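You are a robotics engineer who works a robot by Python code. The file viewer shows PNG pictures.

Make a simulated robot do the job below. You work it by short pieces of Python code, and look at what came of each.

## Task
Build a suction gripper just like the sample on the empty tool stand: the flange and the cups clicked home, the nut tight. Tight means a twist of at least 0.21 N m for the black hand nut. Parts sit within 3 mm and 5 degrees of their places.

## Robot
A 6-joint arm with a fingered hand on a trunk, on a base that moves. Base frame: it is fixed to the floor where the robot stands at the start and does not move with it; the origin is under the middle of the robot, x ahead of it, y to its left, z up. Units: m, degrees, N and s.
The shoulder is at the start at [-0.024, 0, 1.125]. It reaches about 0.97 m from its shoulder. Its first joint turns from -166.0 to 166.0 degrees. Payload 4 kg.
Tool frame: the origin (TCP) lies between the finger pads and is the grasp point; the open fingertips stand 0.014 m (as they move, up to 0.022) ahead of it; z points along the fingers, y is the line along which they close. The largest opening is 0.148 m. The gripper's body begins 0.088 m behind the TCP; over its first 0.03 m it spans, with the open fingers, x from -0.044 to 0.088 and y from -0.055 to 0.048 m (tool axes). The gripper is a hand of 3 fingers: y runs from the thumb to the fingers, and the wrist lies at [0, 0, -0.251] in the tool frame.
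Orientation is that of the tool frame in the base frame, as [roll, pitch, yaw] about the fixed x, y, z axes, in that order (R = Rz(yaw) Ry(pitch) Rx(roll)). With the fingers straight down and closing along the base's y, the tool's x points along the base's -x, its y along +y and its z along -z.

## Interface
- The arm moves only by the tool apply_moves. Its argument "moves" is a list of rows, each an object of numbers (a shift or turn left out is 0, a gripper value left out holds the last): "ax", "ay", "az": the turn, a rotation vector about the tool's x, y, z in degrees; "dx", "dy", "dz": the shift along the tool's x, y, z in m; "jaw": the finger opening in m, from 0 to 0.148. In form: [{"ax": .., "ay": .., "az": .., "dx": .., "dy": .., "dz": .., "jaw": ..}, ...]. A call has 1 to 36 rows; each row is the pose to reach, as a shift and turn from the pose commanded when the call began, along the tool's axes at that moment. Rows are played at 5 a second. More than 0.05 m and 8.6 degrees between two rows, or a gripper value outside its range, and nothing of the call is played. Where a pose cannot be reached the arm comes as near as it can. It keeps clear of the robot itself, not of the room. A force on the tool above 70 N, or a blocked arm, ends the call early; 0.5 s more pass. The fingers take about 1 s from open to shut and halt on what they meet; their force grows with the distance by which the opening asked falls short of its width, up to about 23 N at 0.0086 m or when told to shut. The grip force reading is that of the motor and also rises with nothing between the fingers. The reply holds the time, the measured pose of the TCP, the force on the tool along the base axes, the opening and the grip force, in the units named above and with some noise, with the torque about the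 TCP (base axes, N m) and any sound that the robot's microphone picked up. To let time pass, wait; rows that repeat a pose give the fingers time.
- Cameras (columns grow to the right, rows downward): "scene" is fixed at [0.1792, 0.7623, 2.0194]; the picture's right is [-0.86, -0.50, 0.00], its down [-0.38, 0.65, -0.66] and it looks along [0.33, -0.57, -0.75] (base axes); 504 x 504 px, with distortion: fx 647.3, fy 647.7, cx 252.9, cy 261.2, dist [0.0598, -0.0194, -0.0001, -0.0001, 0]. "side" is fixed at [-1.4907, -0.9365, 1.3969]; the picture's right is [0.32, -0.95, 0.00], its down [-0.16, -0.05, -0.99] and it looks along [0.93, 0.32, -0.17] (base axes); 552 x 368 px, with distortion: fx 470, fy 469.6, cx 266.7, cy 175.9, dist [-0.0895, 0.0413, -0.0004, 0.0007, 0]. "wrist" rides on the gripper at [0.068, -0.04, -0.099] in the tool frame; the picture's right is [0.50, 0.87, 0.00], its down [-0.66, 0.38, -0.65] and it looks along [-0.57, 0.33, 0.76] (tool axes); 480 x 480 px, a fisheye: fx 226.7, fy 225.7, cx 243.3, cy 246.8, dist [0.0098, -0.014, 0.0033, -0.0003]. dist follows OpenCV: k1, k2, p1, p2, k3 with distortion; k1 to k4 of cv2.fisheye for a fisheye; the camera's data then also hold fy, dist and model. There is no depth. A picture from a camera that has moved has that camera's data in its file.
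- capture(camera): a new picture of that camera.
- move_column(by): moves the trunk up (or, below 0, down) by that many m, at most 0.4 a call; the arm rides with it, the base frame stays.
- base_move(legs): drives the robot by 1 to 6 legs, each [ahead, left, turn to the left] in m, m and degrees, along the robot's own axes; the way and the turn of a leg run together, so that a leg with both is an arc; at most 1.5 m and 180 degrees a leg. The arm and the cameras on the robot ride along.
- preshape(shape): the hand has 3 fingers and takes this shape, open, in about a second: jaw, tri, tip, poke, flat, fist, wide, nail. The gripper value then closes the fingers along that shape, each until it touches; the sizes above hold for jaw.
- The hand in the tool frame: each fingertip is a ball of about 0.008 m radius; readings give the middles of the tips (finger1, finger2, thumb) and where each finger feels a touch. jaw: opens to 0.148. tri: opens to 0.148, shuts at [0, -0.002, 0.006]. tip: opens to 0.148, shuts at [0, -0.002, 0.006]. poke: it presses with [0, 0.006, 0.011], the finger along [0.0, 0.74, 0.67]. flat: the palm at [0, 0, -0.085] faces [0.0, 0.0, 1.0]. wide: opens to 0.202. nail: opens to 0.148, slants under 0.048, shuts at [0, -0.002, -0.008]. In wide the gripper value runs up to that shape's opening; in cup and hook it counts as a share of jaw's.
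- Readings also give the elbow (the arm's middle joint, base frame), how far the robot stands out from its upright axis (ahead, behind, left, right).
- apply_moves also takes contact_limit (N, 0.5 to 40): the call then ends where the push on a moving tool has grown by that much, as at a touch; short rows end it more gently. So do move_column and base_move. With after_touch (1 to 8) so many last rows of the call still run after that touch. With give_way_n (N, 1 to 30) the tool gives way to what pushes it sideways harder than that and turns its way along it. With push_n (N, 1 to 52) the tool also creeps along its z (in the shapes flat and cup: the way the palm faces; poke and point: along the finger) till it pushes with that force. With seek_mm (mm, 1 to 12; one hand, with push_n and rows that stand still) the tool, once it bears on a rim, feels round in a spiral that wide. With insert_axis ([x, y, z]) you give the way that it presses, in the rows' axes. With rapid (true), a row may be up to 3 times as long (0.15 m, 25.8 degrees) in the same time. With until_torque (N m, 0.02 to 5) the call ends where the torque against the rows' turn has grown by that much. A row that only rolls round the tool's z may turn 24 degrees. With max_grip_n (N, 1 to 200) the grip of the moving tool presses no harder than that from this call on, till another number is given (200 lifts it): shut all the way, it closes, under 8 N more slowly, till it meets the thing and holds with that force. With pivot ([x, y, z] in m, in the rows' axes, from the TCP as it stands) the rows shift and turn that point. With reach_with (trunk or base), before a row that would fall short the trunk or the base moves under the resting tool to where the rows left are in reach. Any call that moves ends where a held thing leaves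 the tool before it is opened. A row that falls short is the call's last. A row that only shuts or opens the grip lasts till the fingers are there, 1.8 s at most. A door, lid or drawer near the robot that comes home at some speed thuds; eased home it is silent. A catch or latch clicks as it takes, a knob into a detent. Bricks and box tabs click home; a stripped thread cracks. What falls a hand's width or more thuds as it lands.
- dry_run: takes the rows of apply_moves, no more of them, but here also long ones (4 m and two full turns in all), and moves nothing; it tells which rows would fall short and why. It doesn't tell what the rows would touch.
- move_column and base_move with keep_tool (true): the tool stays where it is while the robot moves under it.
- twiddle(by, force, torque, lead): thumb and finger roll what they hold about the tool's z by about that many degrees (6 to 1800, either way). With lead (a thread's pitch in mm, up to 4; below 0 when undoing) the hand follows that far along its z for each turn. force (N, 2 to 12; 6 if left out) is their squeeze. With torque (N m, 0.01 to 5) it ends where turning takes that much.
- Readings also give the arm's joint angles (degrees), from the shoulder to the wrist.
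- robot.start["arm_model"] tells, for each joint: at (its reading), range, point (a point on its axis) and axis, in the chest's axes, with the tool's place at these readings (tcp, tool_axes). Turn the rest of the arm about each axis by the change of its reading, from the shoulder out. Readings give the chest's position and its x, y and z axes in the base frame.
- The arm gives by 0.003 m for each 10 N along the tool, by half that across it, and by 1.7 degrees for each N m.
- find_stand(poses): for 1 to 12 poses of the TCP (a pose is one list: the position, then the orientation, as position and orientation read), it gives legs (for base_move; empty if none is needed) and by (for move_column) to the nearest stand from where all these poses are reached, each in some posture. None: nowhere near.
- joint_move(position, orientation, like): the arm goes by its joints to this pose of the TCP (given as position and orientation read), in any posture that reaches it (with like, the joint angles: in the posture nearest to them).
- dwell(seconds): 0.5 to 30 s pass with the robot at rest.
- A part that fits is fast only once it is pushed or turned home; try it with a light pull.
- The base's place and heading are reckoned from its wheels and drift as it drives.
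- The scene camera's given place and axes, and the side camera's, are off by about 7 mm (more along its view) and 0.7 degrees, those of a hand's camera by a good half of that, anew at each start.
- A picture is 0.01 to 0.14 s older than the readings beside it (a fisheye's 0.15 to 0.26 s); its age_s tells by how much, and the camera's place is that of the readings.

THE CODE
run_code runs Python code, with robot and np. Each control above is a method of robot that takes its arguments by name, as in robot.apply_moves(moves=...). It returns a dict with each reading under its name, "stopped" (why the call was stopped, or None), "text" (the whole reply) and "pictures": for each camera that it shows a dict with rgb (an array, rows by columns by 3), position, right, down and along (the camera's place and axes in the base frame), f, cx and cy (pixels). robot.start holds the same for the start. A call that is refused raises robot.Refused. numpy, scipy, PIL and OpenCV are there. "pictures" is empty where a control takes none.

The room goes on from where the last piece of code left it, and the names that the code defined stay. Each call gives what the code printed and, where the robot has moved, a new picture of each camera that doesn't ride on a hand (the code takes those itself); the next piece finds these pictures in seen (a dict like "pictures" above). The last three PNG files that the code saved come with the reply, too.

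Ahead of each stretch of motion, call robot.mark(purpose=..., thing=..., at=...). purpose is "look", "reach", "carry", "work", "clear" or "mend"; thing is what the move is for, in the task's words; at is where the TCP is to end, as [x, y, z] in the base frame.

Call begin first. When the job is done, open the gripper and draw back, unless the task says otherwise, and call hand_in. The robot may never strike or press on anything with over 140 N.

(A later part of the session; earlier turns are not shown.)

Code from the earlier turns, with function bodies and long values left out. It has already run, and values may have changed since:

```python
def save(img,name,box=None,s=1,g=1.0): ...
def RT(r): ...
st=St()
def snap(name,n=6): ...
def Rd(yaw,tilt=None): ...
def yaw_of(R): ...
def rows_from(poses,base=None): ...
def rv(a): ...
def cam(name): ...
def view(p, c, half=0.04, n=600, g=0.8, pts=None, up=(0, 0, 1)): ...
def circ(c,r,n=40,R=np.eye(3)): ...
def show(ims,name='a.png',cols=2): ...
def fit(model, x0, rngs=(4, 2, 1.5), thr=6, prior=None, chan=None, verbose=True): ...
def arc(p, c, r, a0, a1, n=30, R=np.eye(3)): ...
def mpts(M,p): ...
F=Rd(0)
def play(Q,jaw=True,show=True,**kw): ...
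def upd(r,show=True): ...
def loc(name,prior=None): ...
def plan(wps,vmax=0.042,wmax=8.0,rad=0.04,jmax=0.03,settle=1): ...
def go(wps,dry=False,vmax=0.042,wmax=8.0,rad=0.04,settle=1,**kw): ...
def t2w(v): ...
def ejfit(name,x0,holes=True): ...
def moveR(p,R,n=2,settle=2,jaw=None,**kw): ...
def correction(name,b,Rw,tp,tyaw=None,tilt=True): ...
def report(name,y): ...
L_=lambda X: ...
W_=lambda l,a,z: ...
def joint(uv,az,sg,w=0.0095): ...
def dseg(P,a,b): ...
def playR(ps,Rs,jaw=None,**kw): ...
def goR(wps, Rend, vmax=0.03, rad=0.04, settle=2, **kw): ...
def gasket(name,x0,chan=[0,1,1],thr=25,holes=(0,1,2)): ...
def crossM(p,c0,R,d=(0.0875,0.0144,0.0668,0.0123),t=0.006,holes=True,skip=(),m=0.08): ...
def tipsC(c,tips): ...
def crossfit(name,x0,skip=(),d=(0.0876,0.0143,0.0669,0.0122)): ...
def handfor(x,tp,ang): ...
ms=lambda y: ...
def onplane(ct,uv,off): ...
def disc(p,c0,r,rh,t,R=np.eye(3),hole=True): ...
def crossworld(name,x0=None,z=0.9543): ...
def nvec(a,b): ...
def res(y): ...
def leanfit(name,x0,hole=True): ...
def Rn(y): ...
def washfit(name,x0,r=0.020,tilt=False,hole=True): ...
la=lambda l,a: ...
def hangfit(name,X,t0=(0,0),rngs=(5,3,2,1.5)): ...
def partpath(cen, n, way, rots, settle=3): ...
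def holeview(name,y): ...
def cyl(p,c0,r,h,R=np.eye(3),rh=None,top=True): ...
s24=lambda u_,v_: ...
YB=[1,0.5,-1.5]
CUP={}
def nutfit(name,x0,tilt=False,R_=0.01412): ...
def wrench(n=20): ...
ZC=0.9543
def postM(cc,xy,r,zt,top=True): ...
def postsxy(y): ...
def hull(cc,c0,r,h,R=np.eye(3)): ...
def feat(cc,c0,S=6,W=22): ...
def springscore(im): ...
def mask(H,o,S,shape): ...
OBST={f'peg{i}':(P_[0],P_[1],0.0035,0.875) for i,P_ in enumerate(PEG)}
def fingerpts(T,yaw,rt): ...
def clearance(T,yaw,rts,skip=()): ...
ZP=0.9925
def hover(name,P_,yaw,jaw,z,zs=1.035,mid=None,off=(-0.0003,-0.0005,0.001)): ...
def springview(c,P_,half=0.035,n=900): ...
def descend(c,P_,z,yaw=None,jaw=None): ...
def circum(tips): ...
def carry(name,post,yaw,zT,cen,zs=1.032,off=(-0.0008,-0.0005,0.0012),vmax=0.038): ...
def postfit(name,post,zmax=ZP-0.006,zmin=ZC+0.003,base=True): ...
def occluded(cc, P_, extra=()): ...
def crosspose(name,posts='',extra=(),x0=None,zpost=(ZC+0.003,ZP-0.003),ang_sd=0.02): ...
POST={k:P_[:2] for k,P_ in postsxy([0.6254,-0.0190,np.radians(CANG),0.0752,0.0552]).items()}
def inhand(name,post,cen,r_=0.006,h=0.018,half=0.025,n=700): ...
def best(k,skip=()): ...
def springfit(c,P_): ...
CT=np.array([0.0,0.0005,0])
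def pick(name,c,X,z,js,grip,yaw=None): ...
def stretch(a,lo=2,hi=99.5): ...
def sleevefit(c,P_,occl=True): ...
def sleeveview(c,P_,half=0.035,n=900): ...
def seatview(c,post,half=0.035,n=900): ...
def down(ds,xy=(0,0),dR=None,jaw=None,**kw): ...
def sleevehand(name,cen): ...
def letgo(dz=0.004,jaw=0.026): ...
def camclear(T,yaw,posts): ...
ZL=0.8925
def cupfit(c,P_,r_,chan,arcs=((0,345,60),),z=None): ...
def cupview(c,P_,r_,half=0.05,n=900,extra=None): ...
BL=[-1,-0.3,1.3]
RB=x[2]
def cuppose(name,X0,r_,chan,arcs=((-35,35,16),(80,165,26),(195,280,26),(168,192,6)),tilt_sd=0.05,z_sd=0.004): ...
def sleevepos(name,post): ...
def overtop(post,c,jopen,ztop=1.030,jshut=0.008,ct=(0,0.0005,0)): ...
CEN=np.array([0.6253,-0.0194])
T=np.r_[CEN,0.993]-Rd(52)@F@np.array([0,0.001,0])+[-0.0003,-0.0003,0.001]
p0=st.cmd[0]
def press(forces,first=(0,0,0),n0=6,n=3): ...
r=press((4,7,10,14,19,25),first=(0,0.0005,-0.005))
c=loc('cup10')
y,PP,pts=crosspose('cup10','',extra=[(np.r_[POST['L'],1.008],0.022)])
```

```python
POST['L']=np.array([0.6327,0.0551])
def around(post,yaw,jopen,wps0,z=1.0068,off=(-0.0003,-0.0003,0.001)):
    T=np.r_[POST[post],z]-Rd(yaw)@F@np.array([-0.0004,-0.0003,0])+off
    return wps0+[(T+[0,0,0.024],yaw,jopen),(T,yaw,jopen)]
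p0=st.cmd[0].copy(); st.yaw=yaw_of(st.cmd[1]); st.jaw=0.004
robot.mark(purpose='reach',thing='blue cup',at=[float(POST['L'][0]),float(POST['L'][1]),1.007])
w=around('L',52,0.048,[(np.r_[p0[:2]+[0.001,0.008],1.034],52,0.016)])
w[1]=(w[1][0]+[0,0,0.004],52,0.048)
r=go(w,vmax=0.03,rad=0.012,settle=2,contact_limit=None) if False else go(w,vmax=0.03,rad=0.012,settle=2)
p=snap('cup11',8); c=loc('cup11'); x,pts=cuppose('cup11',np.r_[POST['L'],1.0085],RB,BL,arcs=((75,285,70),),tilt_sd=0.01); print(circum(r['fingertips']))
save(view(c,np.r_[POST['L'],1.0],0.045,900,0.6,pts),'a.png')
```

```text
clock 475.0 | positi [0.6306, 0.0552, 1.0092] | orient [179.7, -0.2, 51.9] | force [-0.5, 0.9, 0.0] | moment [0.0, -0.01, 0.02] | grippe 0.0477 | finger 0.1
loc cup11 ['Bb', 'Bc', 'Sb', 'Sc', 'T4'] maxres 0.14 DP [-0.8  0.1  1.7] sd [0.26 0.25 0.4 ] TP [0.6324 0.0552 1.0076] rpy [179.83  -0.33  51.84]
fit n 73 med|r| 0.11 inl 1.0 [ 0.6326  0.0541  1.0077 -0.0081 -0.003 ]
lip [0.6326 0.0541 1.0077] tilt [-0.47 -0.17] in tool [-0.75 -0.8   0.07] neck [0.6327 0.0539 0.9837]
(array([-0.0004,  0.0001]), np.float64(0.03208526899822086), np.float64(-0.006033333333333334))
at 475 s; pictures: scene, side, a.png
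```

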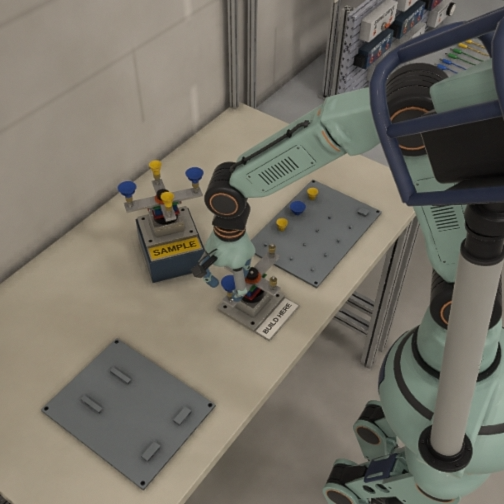

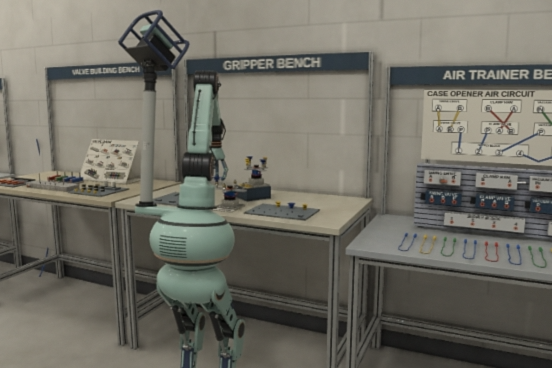

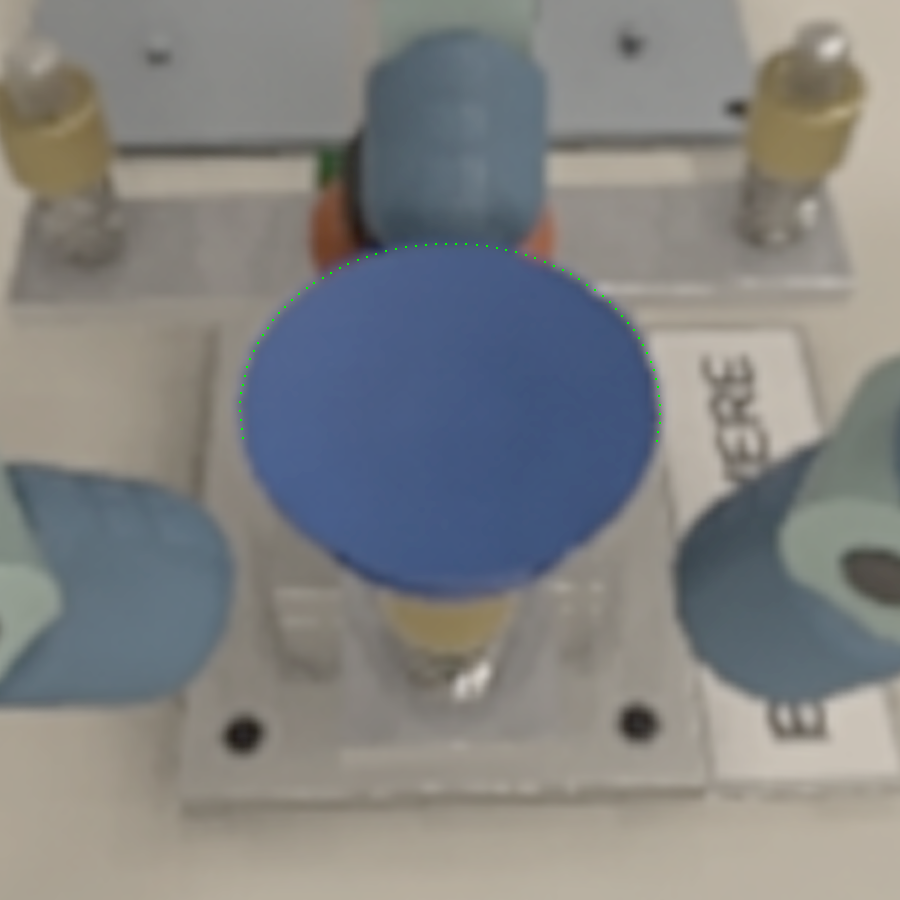

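```python
robot.mark(purpose='work',thing='blue cup',at=[float(POST['L'][0]),float(POST['L'][1]),1.008])
def pulltest(js,first=(0,0,-0.0015),grip=4,lim=2.0,ds=(0.001,0.002,0.003,0.004)):
    p0,R0=st.cmd; p1=p0+np.array(first)
    r=robot.apply_moves(moves=rows_from([(p1,R0,j) for j in js]),max_grip_n=grip); upd(r); st.cmd=(p1,R0); st.jaw=js[-1]
    if r['stopped']: st.cmd=RT(r); return r
    f0=r.get('mean force',r['force'])[2]
    if f0<-1.8 or r.get('heard'): print('the wedge of the grip already pulls',f0); return r
    r=down([-d for d in ds],contact_limit=lim); return r
r=pulltest((0.043,0.038,0.033,0.028,0.028),first=(0,-0.0003,-0.0015))
p=snap('cup12',8); c=loc('cup12'); x,pts=cuppose('cup12',np.r_[POST['L'],1.0085],RB,BL,arcs=((90,270,70),),tilt_sd=0.01); print(circum(r['fingertips']))
save(view(c,np.r_[POST['L'],1.0],0.045,900,0.6,pts),'a.png')
```

```text
clock 476.5 | positi [0.6333, 0.0542, 1.0069] | orient [179.7, -0.2, 51.9] | force [-0.1, 0.1, -0.5] | moment [0.02, 0.06, -0.01] | grippe 0.0375 | finger 3.6
    {'mean force': [0.52, -0.09, -0.01], 'touch': [[0.0165, 0.0085, 0.0032], [-0.0154, 0.0096, 0.0036], [-0.0004, -0.0182, 0.001]]}
clock 477.7 | positi [0.6336, 0.0542, 1.0074] | orient [179.7, -0.2, 51.9] | force [-0.5, -0.4, -0.4] | moment [0.03, 0.0, 0.04] | grippe 0.0369 | finger 4.6
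    {'touch': [[0.0163, 0.0095, 0.0031], [-0.0172, 0.0091, 0.0033], [-0.0003, -0.0185, 0.0029]]}
   STOP: stopped in row 4: the force on the tool changed by as much as was asked; the commanded pose now lies on the row's line, as far along as the tool got
loc cup12 ['Bb', 'Bc', 'Sa', 'Sb', 'Sc'] maxres 0.08 DP [-0.   0.1  0.3] sd [0.32 0.35 0.44] TP [0.6328 0.0552 1.0063] rpy [179.85  -0.26  51.79]
fit n 73 med|r| 0.1 inl 1.0 [ 0.6329  0.054   1.0078 -0.0044  0.002 ]
lip [0.6329 0.054  1.0078] tilt [-0.25  0.11] in tool [-0.87 -0.81  1.5 ] neck [0.6329 0.0539 0.9838]
(array([-0.0002,  0.0008]), np.float64(0.024930613799975007), np.float64(-0.004933333333333334))
at 478 s; pictures: scene, side, a.png
```

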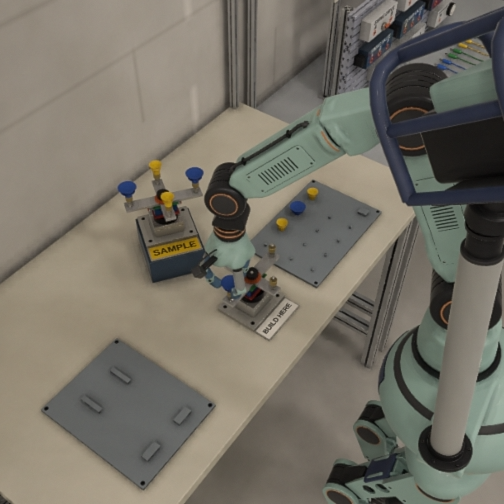

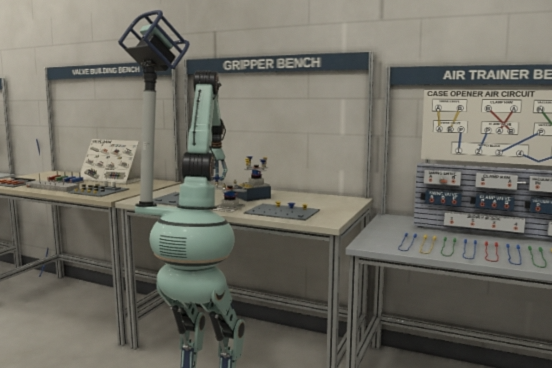

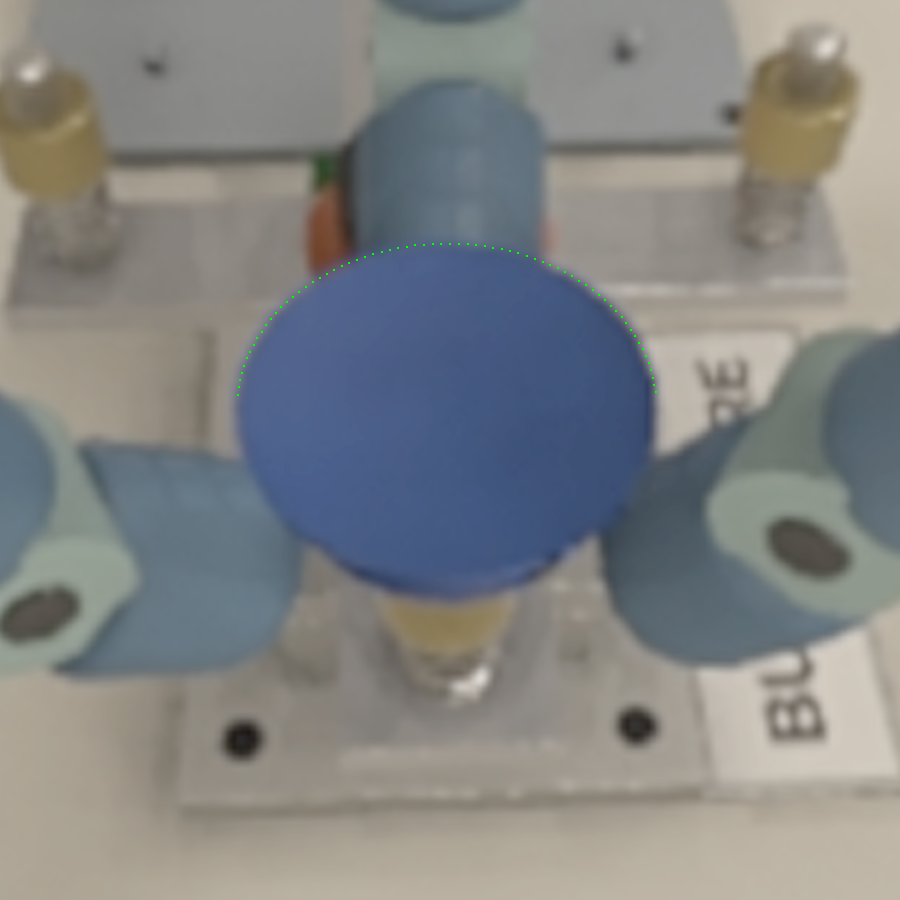

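```python
def sync():
    st.cmd=RT(st.r); y=yaw_of(st.cmd[1]); st.yaw=st.yaw+(y-st.yaw+180)%360-180
def hover2(name,P_,yaw,jaw,z,jopen,zs=1.038,off=(-0.0003,-0.0005,0.001)):
    T=np.r_[P_[:2],z]-Rd(yaw)@F@np.array([-0.0004,-0.0003,0])+off; p0=st.cmd[0].copy(); y0=st.yaw
    Q0=np.array([[*p0,y0,jopen-0.004],[*(p0+[0,0,0.002]),y0,jopen]])
    m=np.r_[0.35*p0[:2]+0.65*T[:2],zs]; m[1]=max(min(m[1],-0.135),T[1]+0.012)
    sv=st.cmd; st.cmd=(Q0[-1,:3],Rd(y0)); st.jaw=jopen
    Q=plan([(np.r_[p0[:2],zs+0.008],y0,jopen),(m,y0+(yaw-y0)*0.75,jaw),(T+[0,0,0.04],yaw,jaw),(T,yaw,jaw)],vmax=0.042,rad=0.014,settle=3); st.cmd=sv
    Q=np.vstack([Q0,Q]); d=robot.dry_run(moves=rows_from([(q[:3],Rd(q[3]),q[4]) for q in Q]))
    assert 'every row is in reach' in d['text'],d['text']
    r=play(Q); print('cmd - reading',((st.cmd[0]-r['position'])*1e3).round(1)); p=snap(name,8); return loc(name)
sync()
P_=np.r_[CUP['y1'][:2],ZL]
robot.mark(purpose='reach',thing='yellow cup',at=[float(P_[0]),float(P_[1]),0.891])
c=hover2('cup13',P_,76,0.036,0.913,0.048)
x=fit(lambda x:[arc(c,[x[0],x[1],ZL],x[2],50,310,80)],[*P_[:2],0.014],rngs=(3,1.5,1.2),thr=4,chan=YB); RY=x[2]; X=np.r_[x[:2],ZL]
save(cupview(c,X,RY,0.045),'a.png'); print(circum(st.r['fingertips']))
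```

```text
clock 481.2 | positi [0.6748, -0.2522, 0.9137] | orient [-179.7, 0.1, 76.1] | force [0.0, -0.1, 0.9] | moment [-0.01, 0.0, -0.01] | grippe 0.0349 | finger 0.1
    {'mean force': [-0.03, 0.17, 0.27]}
cmd - reading [ 1.9 -1.7  0.3]
loc cup13 ['T1', 'T2', 'T3'] maxres 0.27 DP [ 2.1  0.2 -1.9] sd [0.33 0.26 0.53] TP [ 0.6758 -0.2526  0.9116] rpy [-179.61    0.29   76.08]
fit n 80 med|r| 0.1 inl 1.0 [ 0.6764 -0.2548  0.0138]
(array([ 0.0001, -0.0001]), np.float64(0.025816590244146762), np.float64(-0.006333333333333333))
at 481 s; pictures: scene, side, a.png
```

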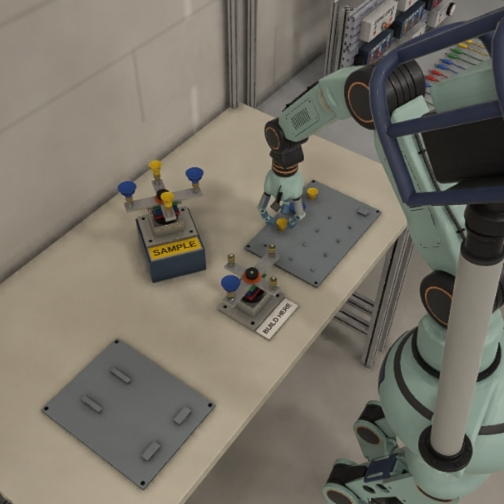

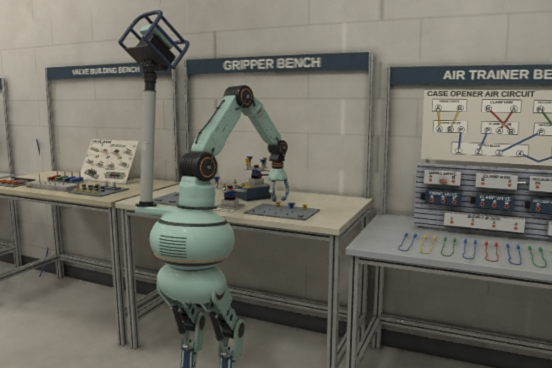

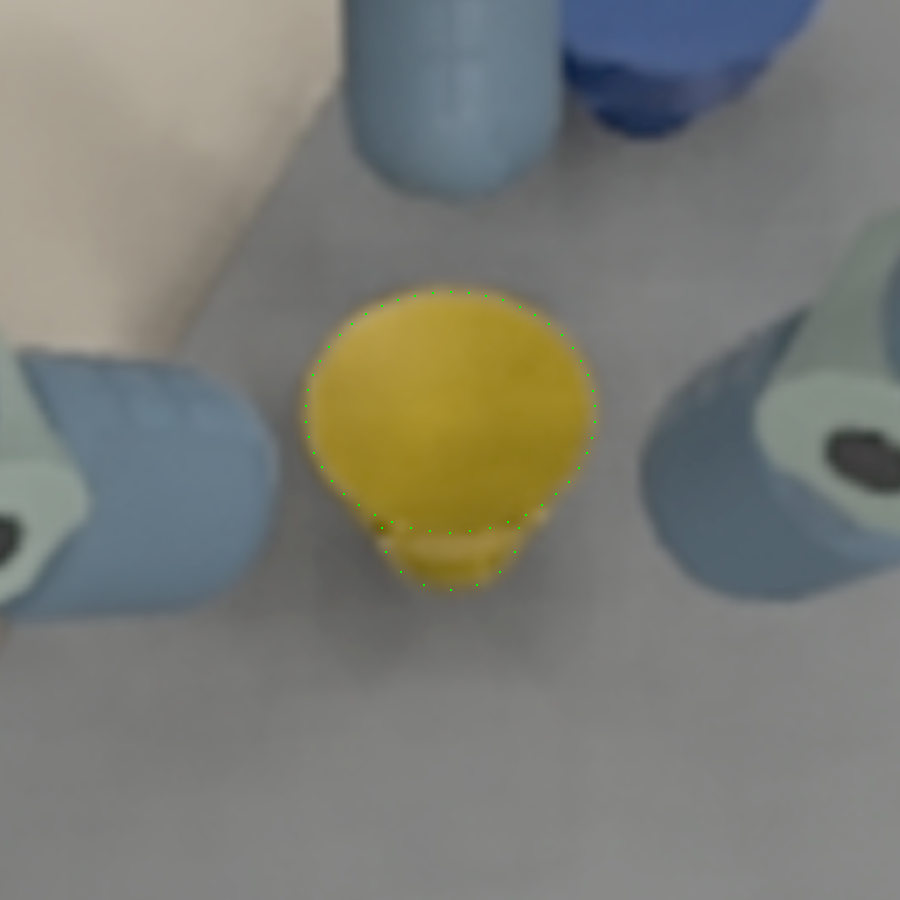

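```python
RY=0.0139
Xa=X+Rd(st.yaw)@F@(CT-np.array([-0.0002,0.0001,0]))
c,ok=pick('cup14',c,Xa,z=0.8915,js=(0.031,0.026,0.021,0.014,0.014,0.014),grip=5,yaw=None)
def ypose(name,X0,lip=((85,275,60),),neck=True,tilt_sd=0.1):
    c=cam(name)
    def mod(x):
        R_=rv([x[3],x[4],0]); M=[arc(c,x[:3],RY,*a,R_) for a in lip]
        if neck: M.append(arc(c,x[:3]-0.024*R_[:,2],0.0075,-55,55,18,R_))
        return M
    x0=np.r_[X0,0,0]; x=fit(mod,x0,rngs=(3,2,1.5,1.2),thr=3,chan=YB,prior=lambda x:np.r_[x[3:]/tilt_sd,(x[2]-x0[2])/0.003])
    R_=rv([x[3],x[4],0]); nk=x[:3]-R_[:,2]*0.024
    print('lip',x[:3].round(4),'tilt',np.degrees(x[3:]).round(2),'lip in tool',(F@c['TR'].T@(x[:3]-c['TP'])*1e3).round(2),'neck',nk.round(4),'neck in tool',(F@c['TR'].T@(nk-c['TP'])*1e3).round(2))
    return x,nk,mpts(mod(x),c)
_=ypose('cup13',X)
x,nk,pts=ypose('cup14',X+[0,0,0.001]); save(view(c,X-[0,0,0.008],0.03,900,0.6,pts),'a.png')
```

```text
clock 484.2 | positi [0.6754, -0.2547, 0.8943] | orient [-179.7, 0.1, 76.1] | force [0.4, 0.7, 0.4] | moment [-0.03, -0.02, 0.01] | grippe 0.0261 | finger 4.5
    {'mean force': [0.03, 0.15, 0.06], 'touch': [[0.0115, 0.0069, 0.0025], [-0.0111, 0.0068, 0.0036], [0.0001, -0.0136, 0.0041]]}
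(array([0.0004, 0.0001]), np.float64(0.018956334033773514), np.float64(-0.0053))
loc cup14 ['T1'] maxres 0.00 DP [0.3 0.9 0.3] sd [1.37 0.45 2.66] TP [ 0.6762 -0.2552  0.8933] rpy [-179.73    0.19   76.07]
fit n 81 med|r| 0.09 inl 1.0 [ 0.6767 -0.2557  0.8915  0.0132  0.009 ]
lip [ 0.6767 -0.2557  0.8915] tilt [0.75 0.51] lip in tool [ -2.67  -1.72 -20.16] neck [ 0.6765 -0.2553  0.8675] neck in tool [ -2.29  -1.6  -44.16]
fit n 79 med|r| 0.08 inl 0.97 [ 0.676  -0.2553  0.8942 -0.001   0.0277]
lip [ 0.676  -0.2553  0.8942] tilt [-0.06  1.59] lip in tool [-0.11  0.11  0.85] neck [ 0.6754 -0.2553  0.8702] neck in tool [ -0.22   0.64 -23.15]
at 484 s; pictures: scene, side, a.png
```

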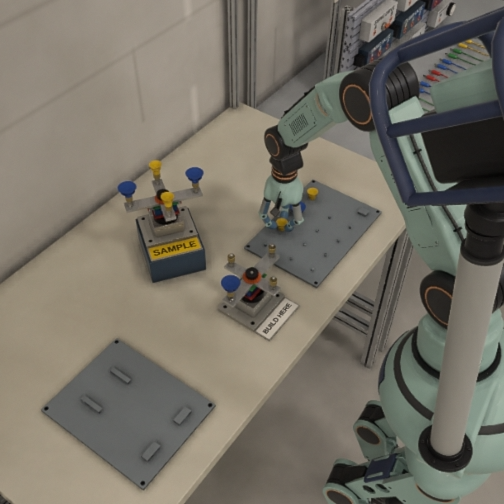

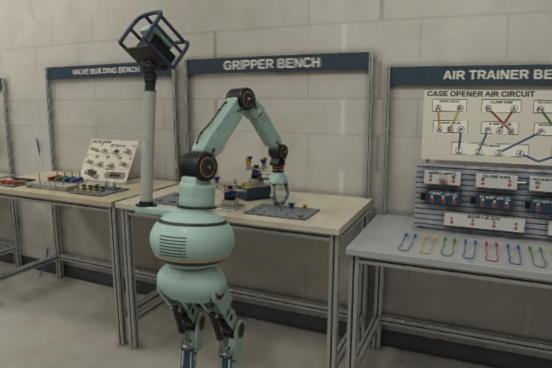

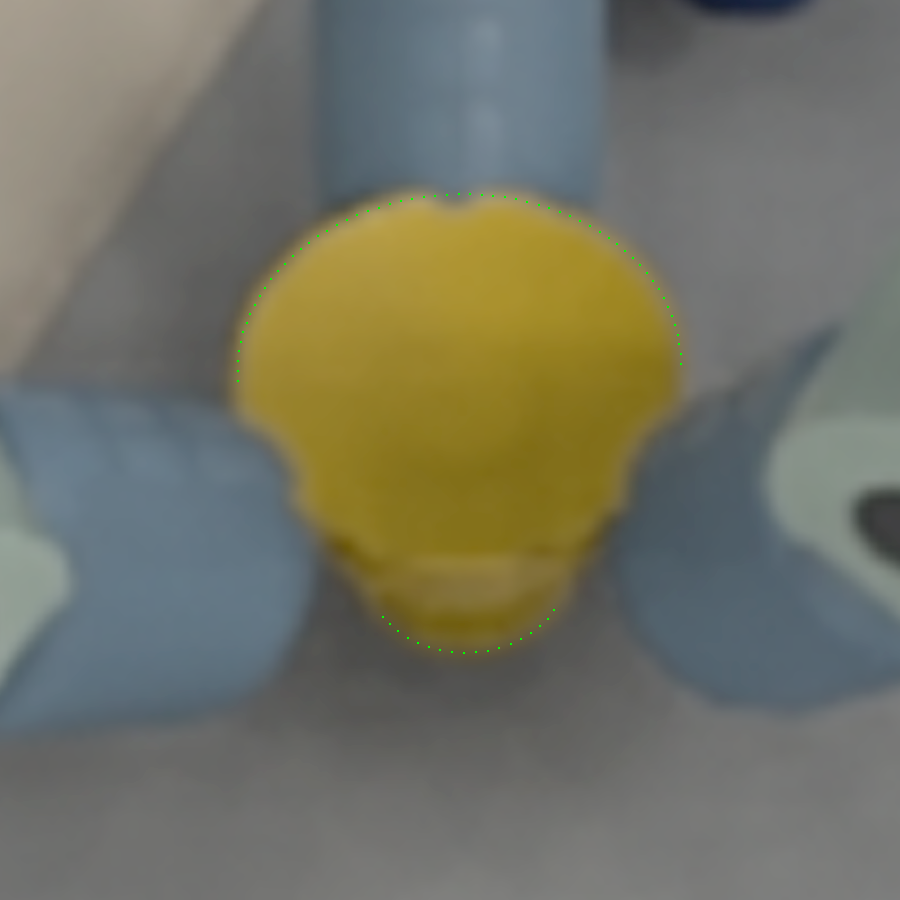

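```python
del OBST['y1']
cen=np.array([-0.0002,0.0005,0.0009]); POST['F']=np.array([0.6806,-0.0248])
zT=ZP+0.003+0.024-cen[2]
robot.mark(purpose='carry',thing='yellow cup',at=[float(POST['F'][0]),float(POST['F'][1]),float(zT-0.010)])
c=carry('cup15','F',80,zT,cen,zs=1.040,off=(0.0,-0.0003,0.0012))
cw=c['TP']+c['TR']@F@cen
y,PP,pts=crosspose('cup15','',extra=[(cw,0.018),(np.r_[POST['L'],1.008],0.022)]); print(PP['F'])
x,nk,pts2=ypose('cup15',cw,neck=False); x,nk,pts2=ypose('cup15',cw)
sx,pts3=sleevepos('cup15','F')
show([view(c,np.r_[POST['F'],1.0],0.035,700,0.6,np.vstack([pts2,pts3])),view(c,np.r_[0.66,-0.02,ZC],0.07,700,0.6,pts)])
```

```text
clock 487.5 | positi [0.6802, -0.0234, 1.0199] | orient [-179.9, 0.1, 80.0] | force [0.6, 0.7, 0.3] | moment [-0.01, 0.02, -0.01] | grippe 0.0261 | finger 4.8
    {'mean force': [-0.1, 0.31, -0.02], 'touch': [[0.0123, 0.0073, 0.0023], [-0.0102, 0.0058, 0.0045], [0.0, -0.0128, 0.0036]]}
loc cup15 ['Bc', 'Sb', 'T4'] maxres 0.15 DP [-1.2  0.3 -0.8] sd [0.32 0.39 0.27] TP [ 0.6802 -0.024   1.0187] rpy [179.96  -0.17  79.92]
fit n 64 med|r| 0.21 inl 0.73 [ 0.6253 -0.0192  1.4747]
cross [-0.06 -0.36] 84.49
[ 0.6803 -0.0245]
fit n 60 med|r| 0.1 inl 0.97 [ 0.6797 -0.0232  1.0191 -0.1191 -0.0306]
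lip [ 0.6797 -0.0232  1.0191] tilt [-6.83 -1.75] lip in tool [0.66 0.6  0.38] neck [ 0.6804 -0.0261  0.9953] neck in tool [ -2.09  -0.6  -23.43]
fit n 81 med|r| 0.11 inl 0.89 [ 0.68   -0.0241  1.0192 -0.0098  0.0056]
lip [ 0.68   -0.0241  1.0192] tilt [-0.56  0.32] lip in tool [-0.13  0.16  0.43] neck [ 0.6799 -0.0243  0.9952] neck in tool [ -0.45   0.27 -23.56]
fit n 32 med|r| 0.2 inl 0.91 [ 0.6802 -0.0252]
at 488 s; pictures: scene, side, a.png
```

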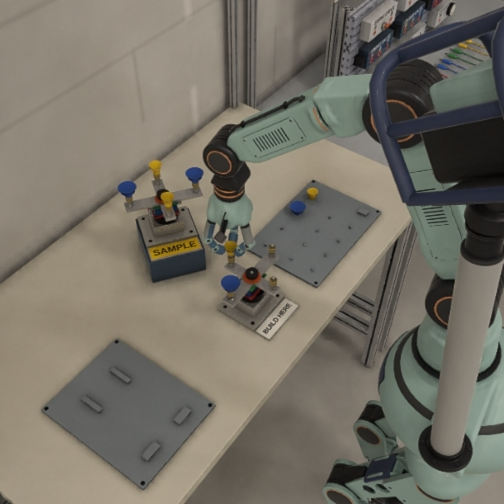

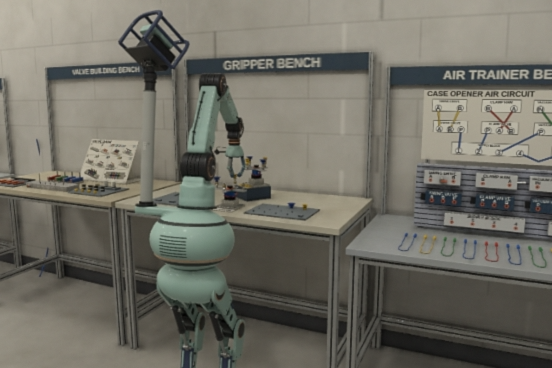

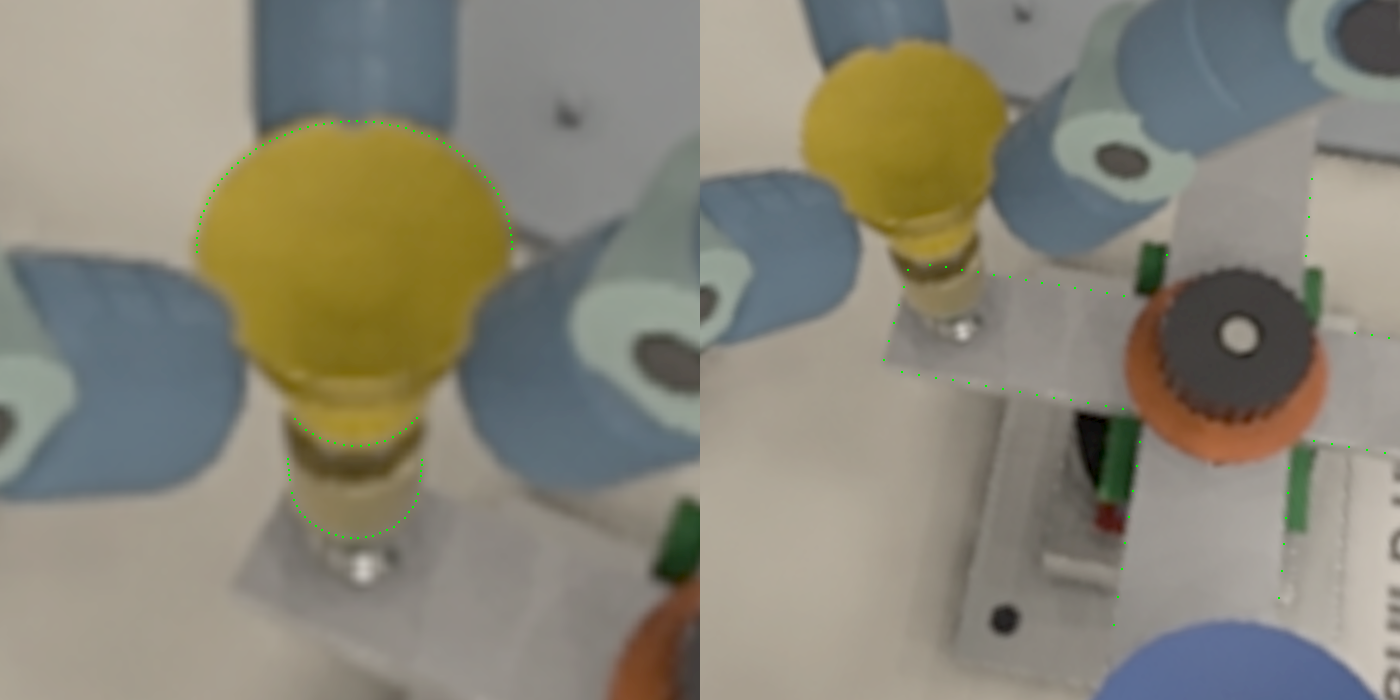

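```python
robot.mark(purpose='work',thing='yellow cup',at=[float(POST['F'][0]),float(POST['F'][1]),1.0095])
r=down([0.0008,0.0025,0.0045,0.0065,0.008,0.009],(0.0003,-0.0003),contact_limit=3)
p=snap('cup16',8); c=loc('cup16'); cw=c['TP']+c['TR']@F@cen
x,nk,pts2=ypose('cup16',cw); sx,pts3=sleevepos('cup16','F')
save(view(c,np.r_[POST['F'],0.995],0.03,900,0.6,np.vstack([pts2,pts3])),'a.png')
```

```text
clock 489.1 | positi [0.6807, -0.0238, 1.0112] | orient [-179.9, 0.1, 80.0] | force [0.0, 0.0, 0.0] | moment [0.04, 0.04, -0.01] | grippe 0.0256 | finger 5.0
    {'touch': [[0.0109, 0.0068, 0.0037], [-0.0107, 0.0065, 0.0043], [0.0, -0.0133, 0.0029]]}
loc cup16 ['Bc', 'Sb', 'T4'] maxres 0.13 DP [0.  0.  0.3] sd [0.31 0.37 0.27] TP [ 0.6803 -0.0242  1.0104] rpy [179.91  -0.16  79.9 ]
fit n 73 med|r| 0.13 inl 0.99 [ 0.6802 -0.0257  1.0124  0.0439  0.0091]
lip [ 0.6802 -0.0257  1.0124] tilt [2.52 0.52] lip in tool [-1.51 -0.19  2.01] neck [ 0.68   -0.0246  0.9885] neck in tool [ -0.58   0.24 -21.96]
fit n 29 med|r| 0.18 inl 0.9 [ 0.6804 -0.025 ]
at 489 s; pictures: scene, side, a.png
```

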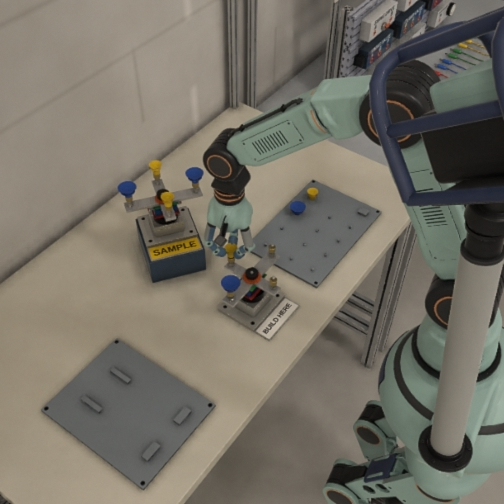

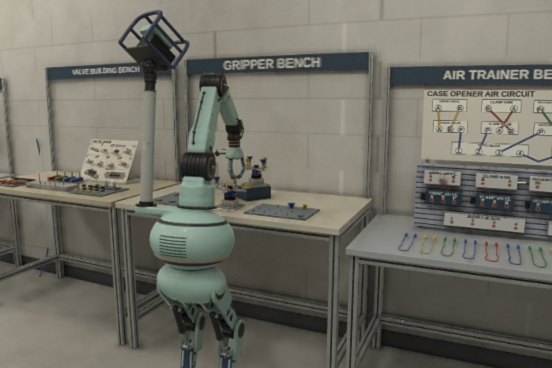

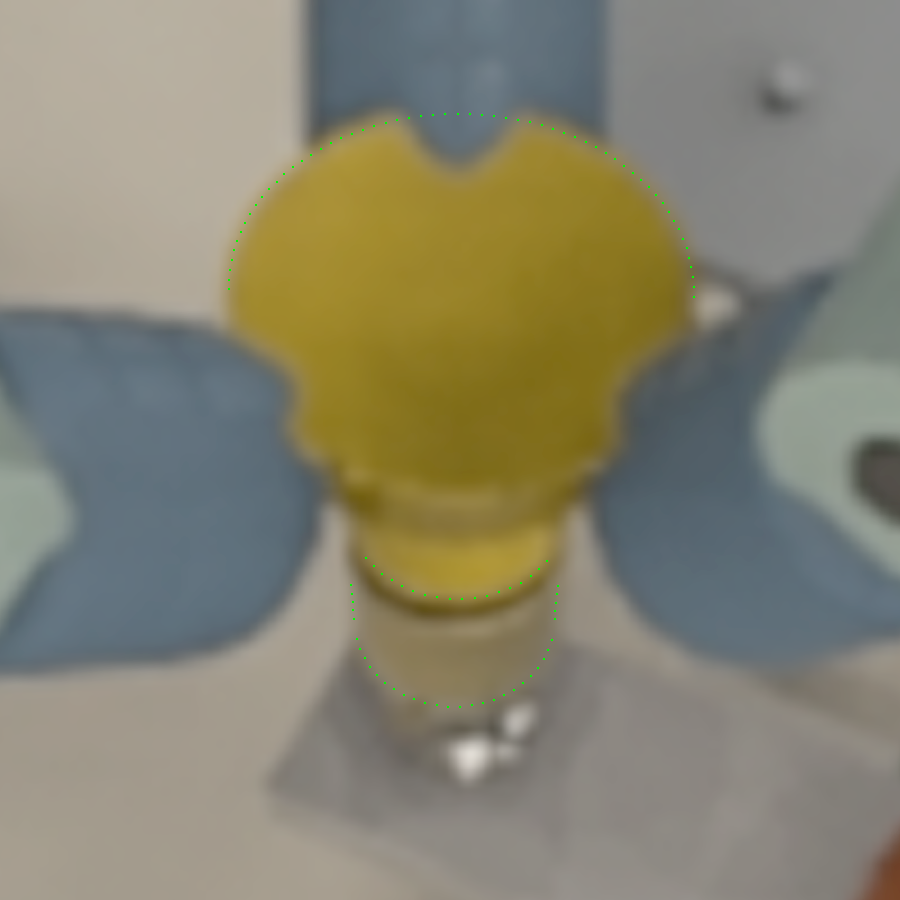

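```python
POST['F']=np.array([0.6803,-0.0249])
def overtop(post,c,jopen,ztop=1.030,jshut=0.003,ct=(0,0.0,0)):
    p0=st.cmd[0].copy(); y0=st.yaw; off=p0-c['TP']
    T=np.r_[POST[post],ztop]-Rd(y0)@F@np.array(ct)+off
    dz=T[2]-p0[2]
    Q=np.array([[*(p0-[0,0,0.001]),y0,(st.r['gripper_width']+jopen)/2+0.002],[*p0,y0,jopen],[*(p0+[0,0,0.45*dz]),y0,jopen],[*(p0+[0,0,0.9*dz]),y0,jopen],[*T,y0,jopen-0.008],[*T,y0,(jopen+jshut)/2-0.004],[*T,y0,jshut],[*T,y0,jshut]])
    return play(Q,max_grip_n=12)
robot.mark(purpose='work',thing='yellow cup',at=[float(POST['F'][0]),float(POST['F'][1]),1.022])
r=overtop('F',c,0.036,ztop=1.031)
p=snap('cup17',8); c=loc('cup17'); print(circum(r['fingertips']))
save(view(c,np.r_[POST['F'],1.003],0.035,900,0.6,circ(np.r_[POST['F'],1.0110],RY,48)),'a.png')
```

```text
clock 492.7 | positi [0.6805, -0.0241, 1.0302] | orient [-179.9, 0.1, 80.0] | force [0.2, 0.0, 0.0] | moment [-0.03, -0.02, -0.01] | grippe 0.0042 | finger 0.1
    {'mean force': [-0.19, 0.13, 0.12]}
loc cup17 ['Bc', 'Sb', 'T4'] maxres 0.13 DP [-0.6 -0.2  1.1] sd [0.36 0.42 0.28] TP [ 0.6804 -0.0243  1.0298] rpy [179.94  -0.2   79.93]
(array([0.0004, 0.0006]), np.float64(0.007634752035212146), np.float64(-0.005033333333333333))
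at 493 s; pictures: scene, side, a.png
```

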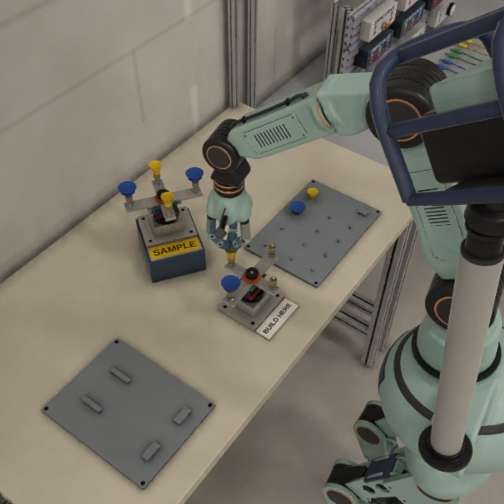

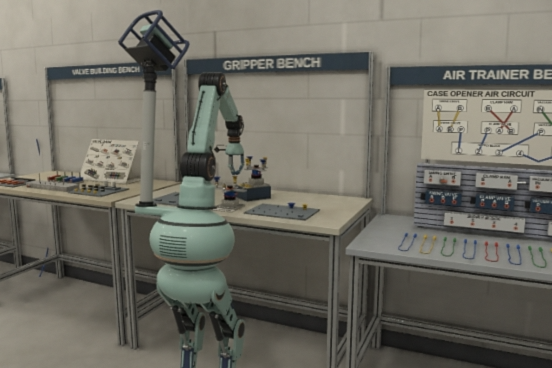

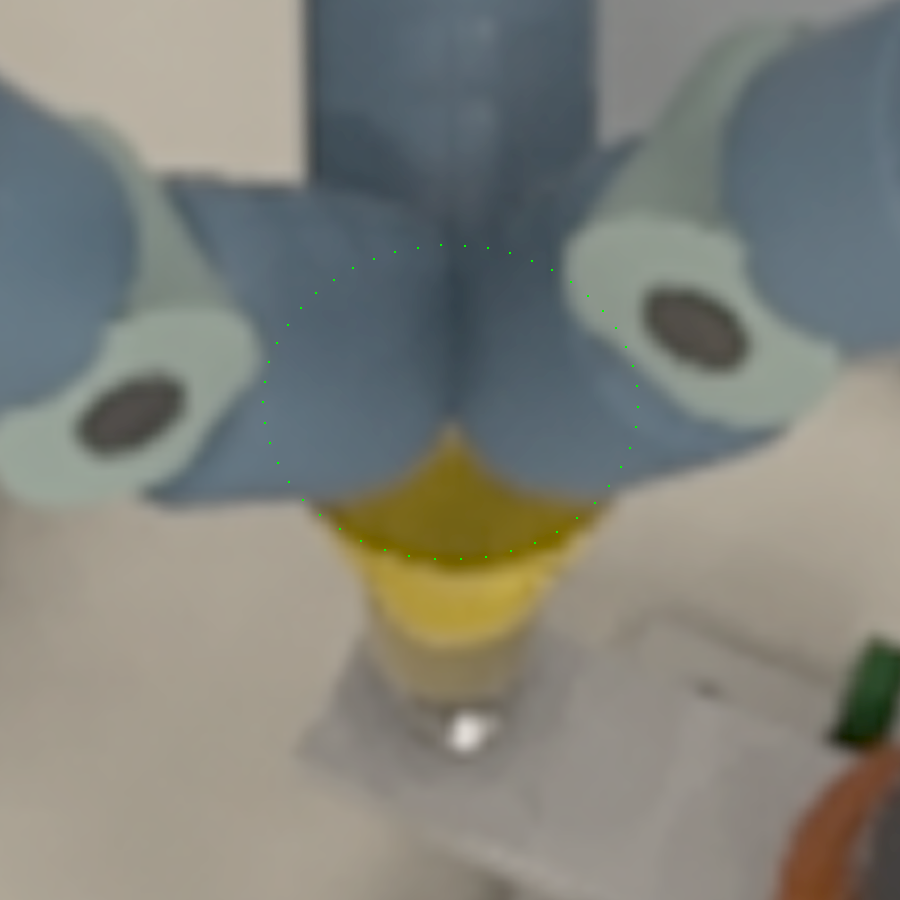

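```python
r=press((3,4.5,6,7.5,9),first=(0.0,-0.0005,-0.004),n0=5,n=2)
p=snap('cup18',8); c=loc('cup18')
save(view(c,np.r_[POST['F'],1.003],0.035,900,0.6,circ(np.r_[POST['F'],1.0083],RY,48)),'a.png')
```

```text
3 N: 494.0 [0.682, -0.0246, 1.0239] [-0.5, 0.3, -0.3] [0.32, -0.08, 1.49] snap None
loc cup18 ['Bc', 'Sb', 'T4'] maxres 0.07 DP [-0.  -0.   0.9] sd [0.34 0.39 0.26] TP [ 0.6806 -0.0253  1.0228] rpy [179.84  -0.19  79.94]
at 494 s; pictures: scene, side, a.png
```

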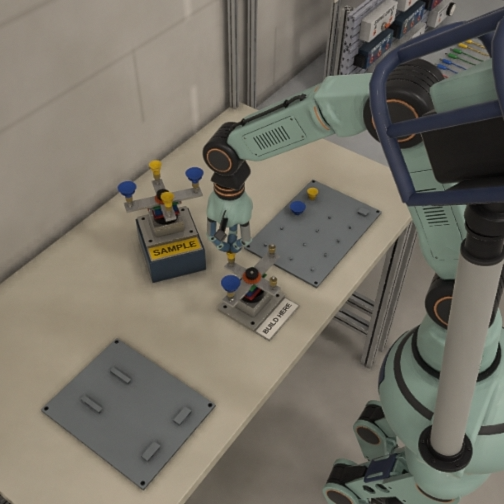

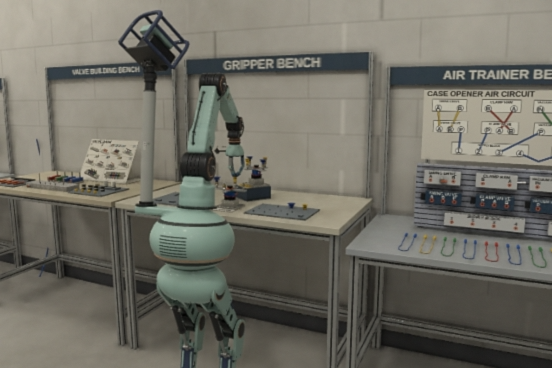

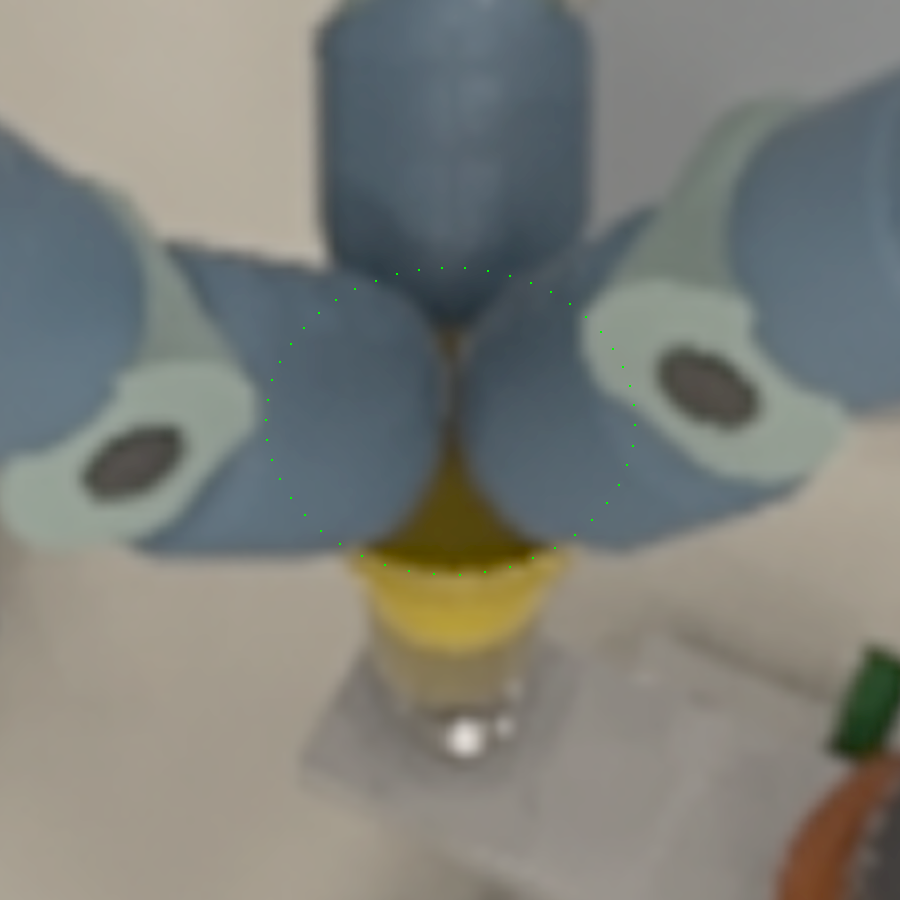

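```python
def recheck(post,c,jopen,js,name,z=1.0072):
    sync(); p0=st.cmd[0].copy(); y0=st.yaw; off=p0-c['TP']
    T=np.r_[POST[post],z]-Rd(y0)@F@np.array([-0.0002,0.0001,0])+off
    Q=np.array([[*(p0+[0,0,0.003]),y0,0.016],[*np.r_[T[:2],p0[2]+0.003],y0,jopen],[*np.r_[T[:2],p0[2]+0.001],y0,jopen],[*np.r_[T[:2],0.45*p0[2]+0.55*T[2]],y0,jopen],[*T,y0,jopen]]+[[*T,y0,j] for j in js])
    r=play(Q,max_grip_n=4)
    if r['stopped'] or r.get('heard'): return r
    r=down([-0.001,-0.002,-0.003,-0.004],contact_limit=2.0)
    return r
robot.mark(purpose='work',thing='yellow cup',at=[float(POST['F'][0]),float(POST['F'][1]),1.008])
r=recheck('F',c,0.037,(0.031,0.026,0.021,0.016,0.016),'cup19')
p=snap('cup19',8); c=loc('cup19'); x,nk,pts2=ypose('cup19',np.r_[POST['F'],1.0083])
save(view(c,np.r_[POST['F'],0.995],0.03,900,0.6,pts2),'a.png')
```

```text
clock 497.4 | positi [0.68, -0.0244, 1.0087] | orient [-179.9, 0.1, 80.0] | force [0.1, 0.1, -0.3] | moment [0.02, 0.01, -0.01] | grippe 0.0226 | finger 3.3
    {'mean force': [0.28, -0.23, 0.32], 'touch': [[0.0109, 0.0055, 0.0045], [-0.0124, 0.0064, 0.004], [-0.001, -0.0136, 0.004]]}
clock 498.7 | positi [0.68, -0.0245, 1.0088] | orient [-179.9, 0.1, 80.0] | force [-1.5, 0.2, -0.2] | moment [-0.03, -0.02, 0.0] | grippe 0.0231 | finger 4.2
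    {'touch': [[0.0106, 0.0058, 0.0039], [-0.012, 0.006, 0.0039], [-0.0004, -0.0131, 0.0042]]}
   STOP: stopped in row 4: the force on the tool changed by as much as was asked; the commanded pose now lies on the row's line, as far along as the tool got
loc cup19 ['Bc', 'Sb', 'T4'] maxres 0.13 DP [ 0.4 -0.4 -0.9] sd [0.31 0.37 0.27] TP [ 0.6801 -0.0246  1.0076] rpy [179.94  -0.2   79.93]
fit n 81 med|r| 0.2 inl 0.91 [ 0.6802 -0.0263  1.008   0.0562  0.0225]
lip [ 0.6802 -0.0263  1.008 ] tilt [3.22 1.29] lip in tool [-1.69 -0.39  0.38] neck [ 0.6797 -0.025   0.984 ] neck in tool [ -0.54   0.4  -23.58]
at 499 s; pictures: scene, side, a.png
```

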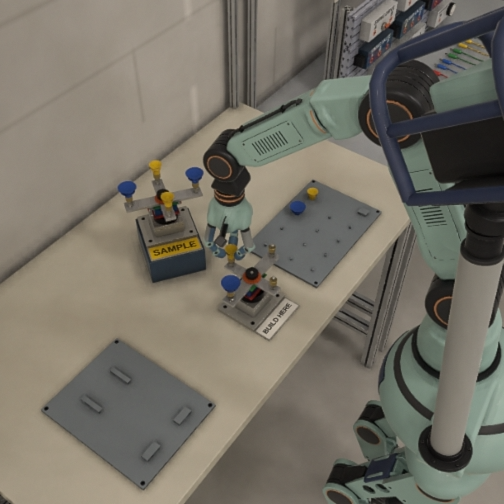

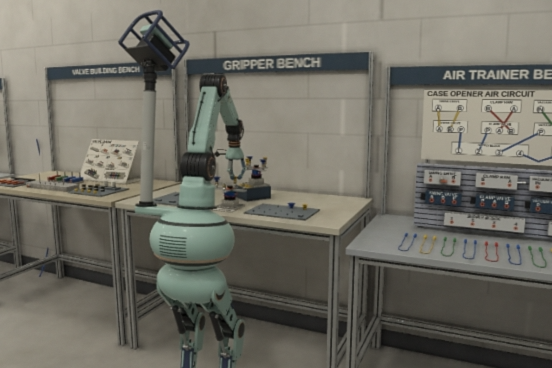

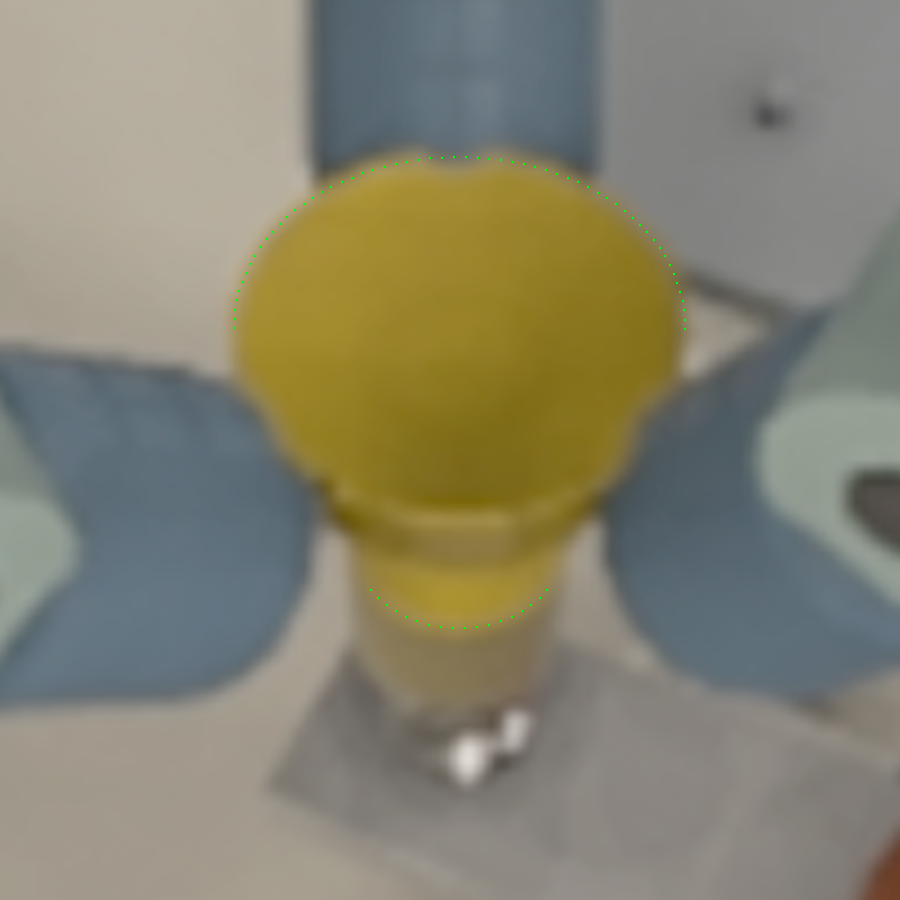

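```python
sync()
P_=np.r_[CUP['y2'][:2],ZL]
robot.mark(purpose='reach',thing='yellow cup',at=[float(P_[0]),float(P_[1]),0.891])
c=hover2('cup20',P_,74,0.036,0.913,0.038)
x=fit(lambda x:[arc(c,[x[0],x[1],ZL],x[2],50,310,80)],[*P_[:2],0.014],rngs=(3,1.5,1.2),thr=4,chan=YB); X=np.r_[x[:2],ZL]
save(cupview(c,X,RY,0.045),'a.png'); print(circum(st.r['fingertips']))
```

```text
clock 502.3 | positi [0.6616, -0.3929, 0.9127] | orient [-180.0, 0.1, 74.2] | force [0.5, 0.2, -0.7] | moment [0.02, -0.01, -0.04] | grippe 0.0364 | finger 0.0
    {'mean force': [0.34, 0.19, 0.0]}
cmd - reading [-0.8 -1.   1.3]
loc cup20 ['T3'] maxres 0.00 DP [ 0.1  0.4 -0.5] sd [1.94 1.55 1.85] TP [ 0.6617 -0.3923  0.9112] rpy [-179.93   -0.03   74.33]
fit n 80 med|r| 0.1 inl 1.0 [ 0.6612 -0.3941  0.0139]
(array([-0.0004, -0.0003]), np.float64(0.026021332008241478), np.float64(-0.0062))
at 502 s; pictures: scene, side, a.png
```

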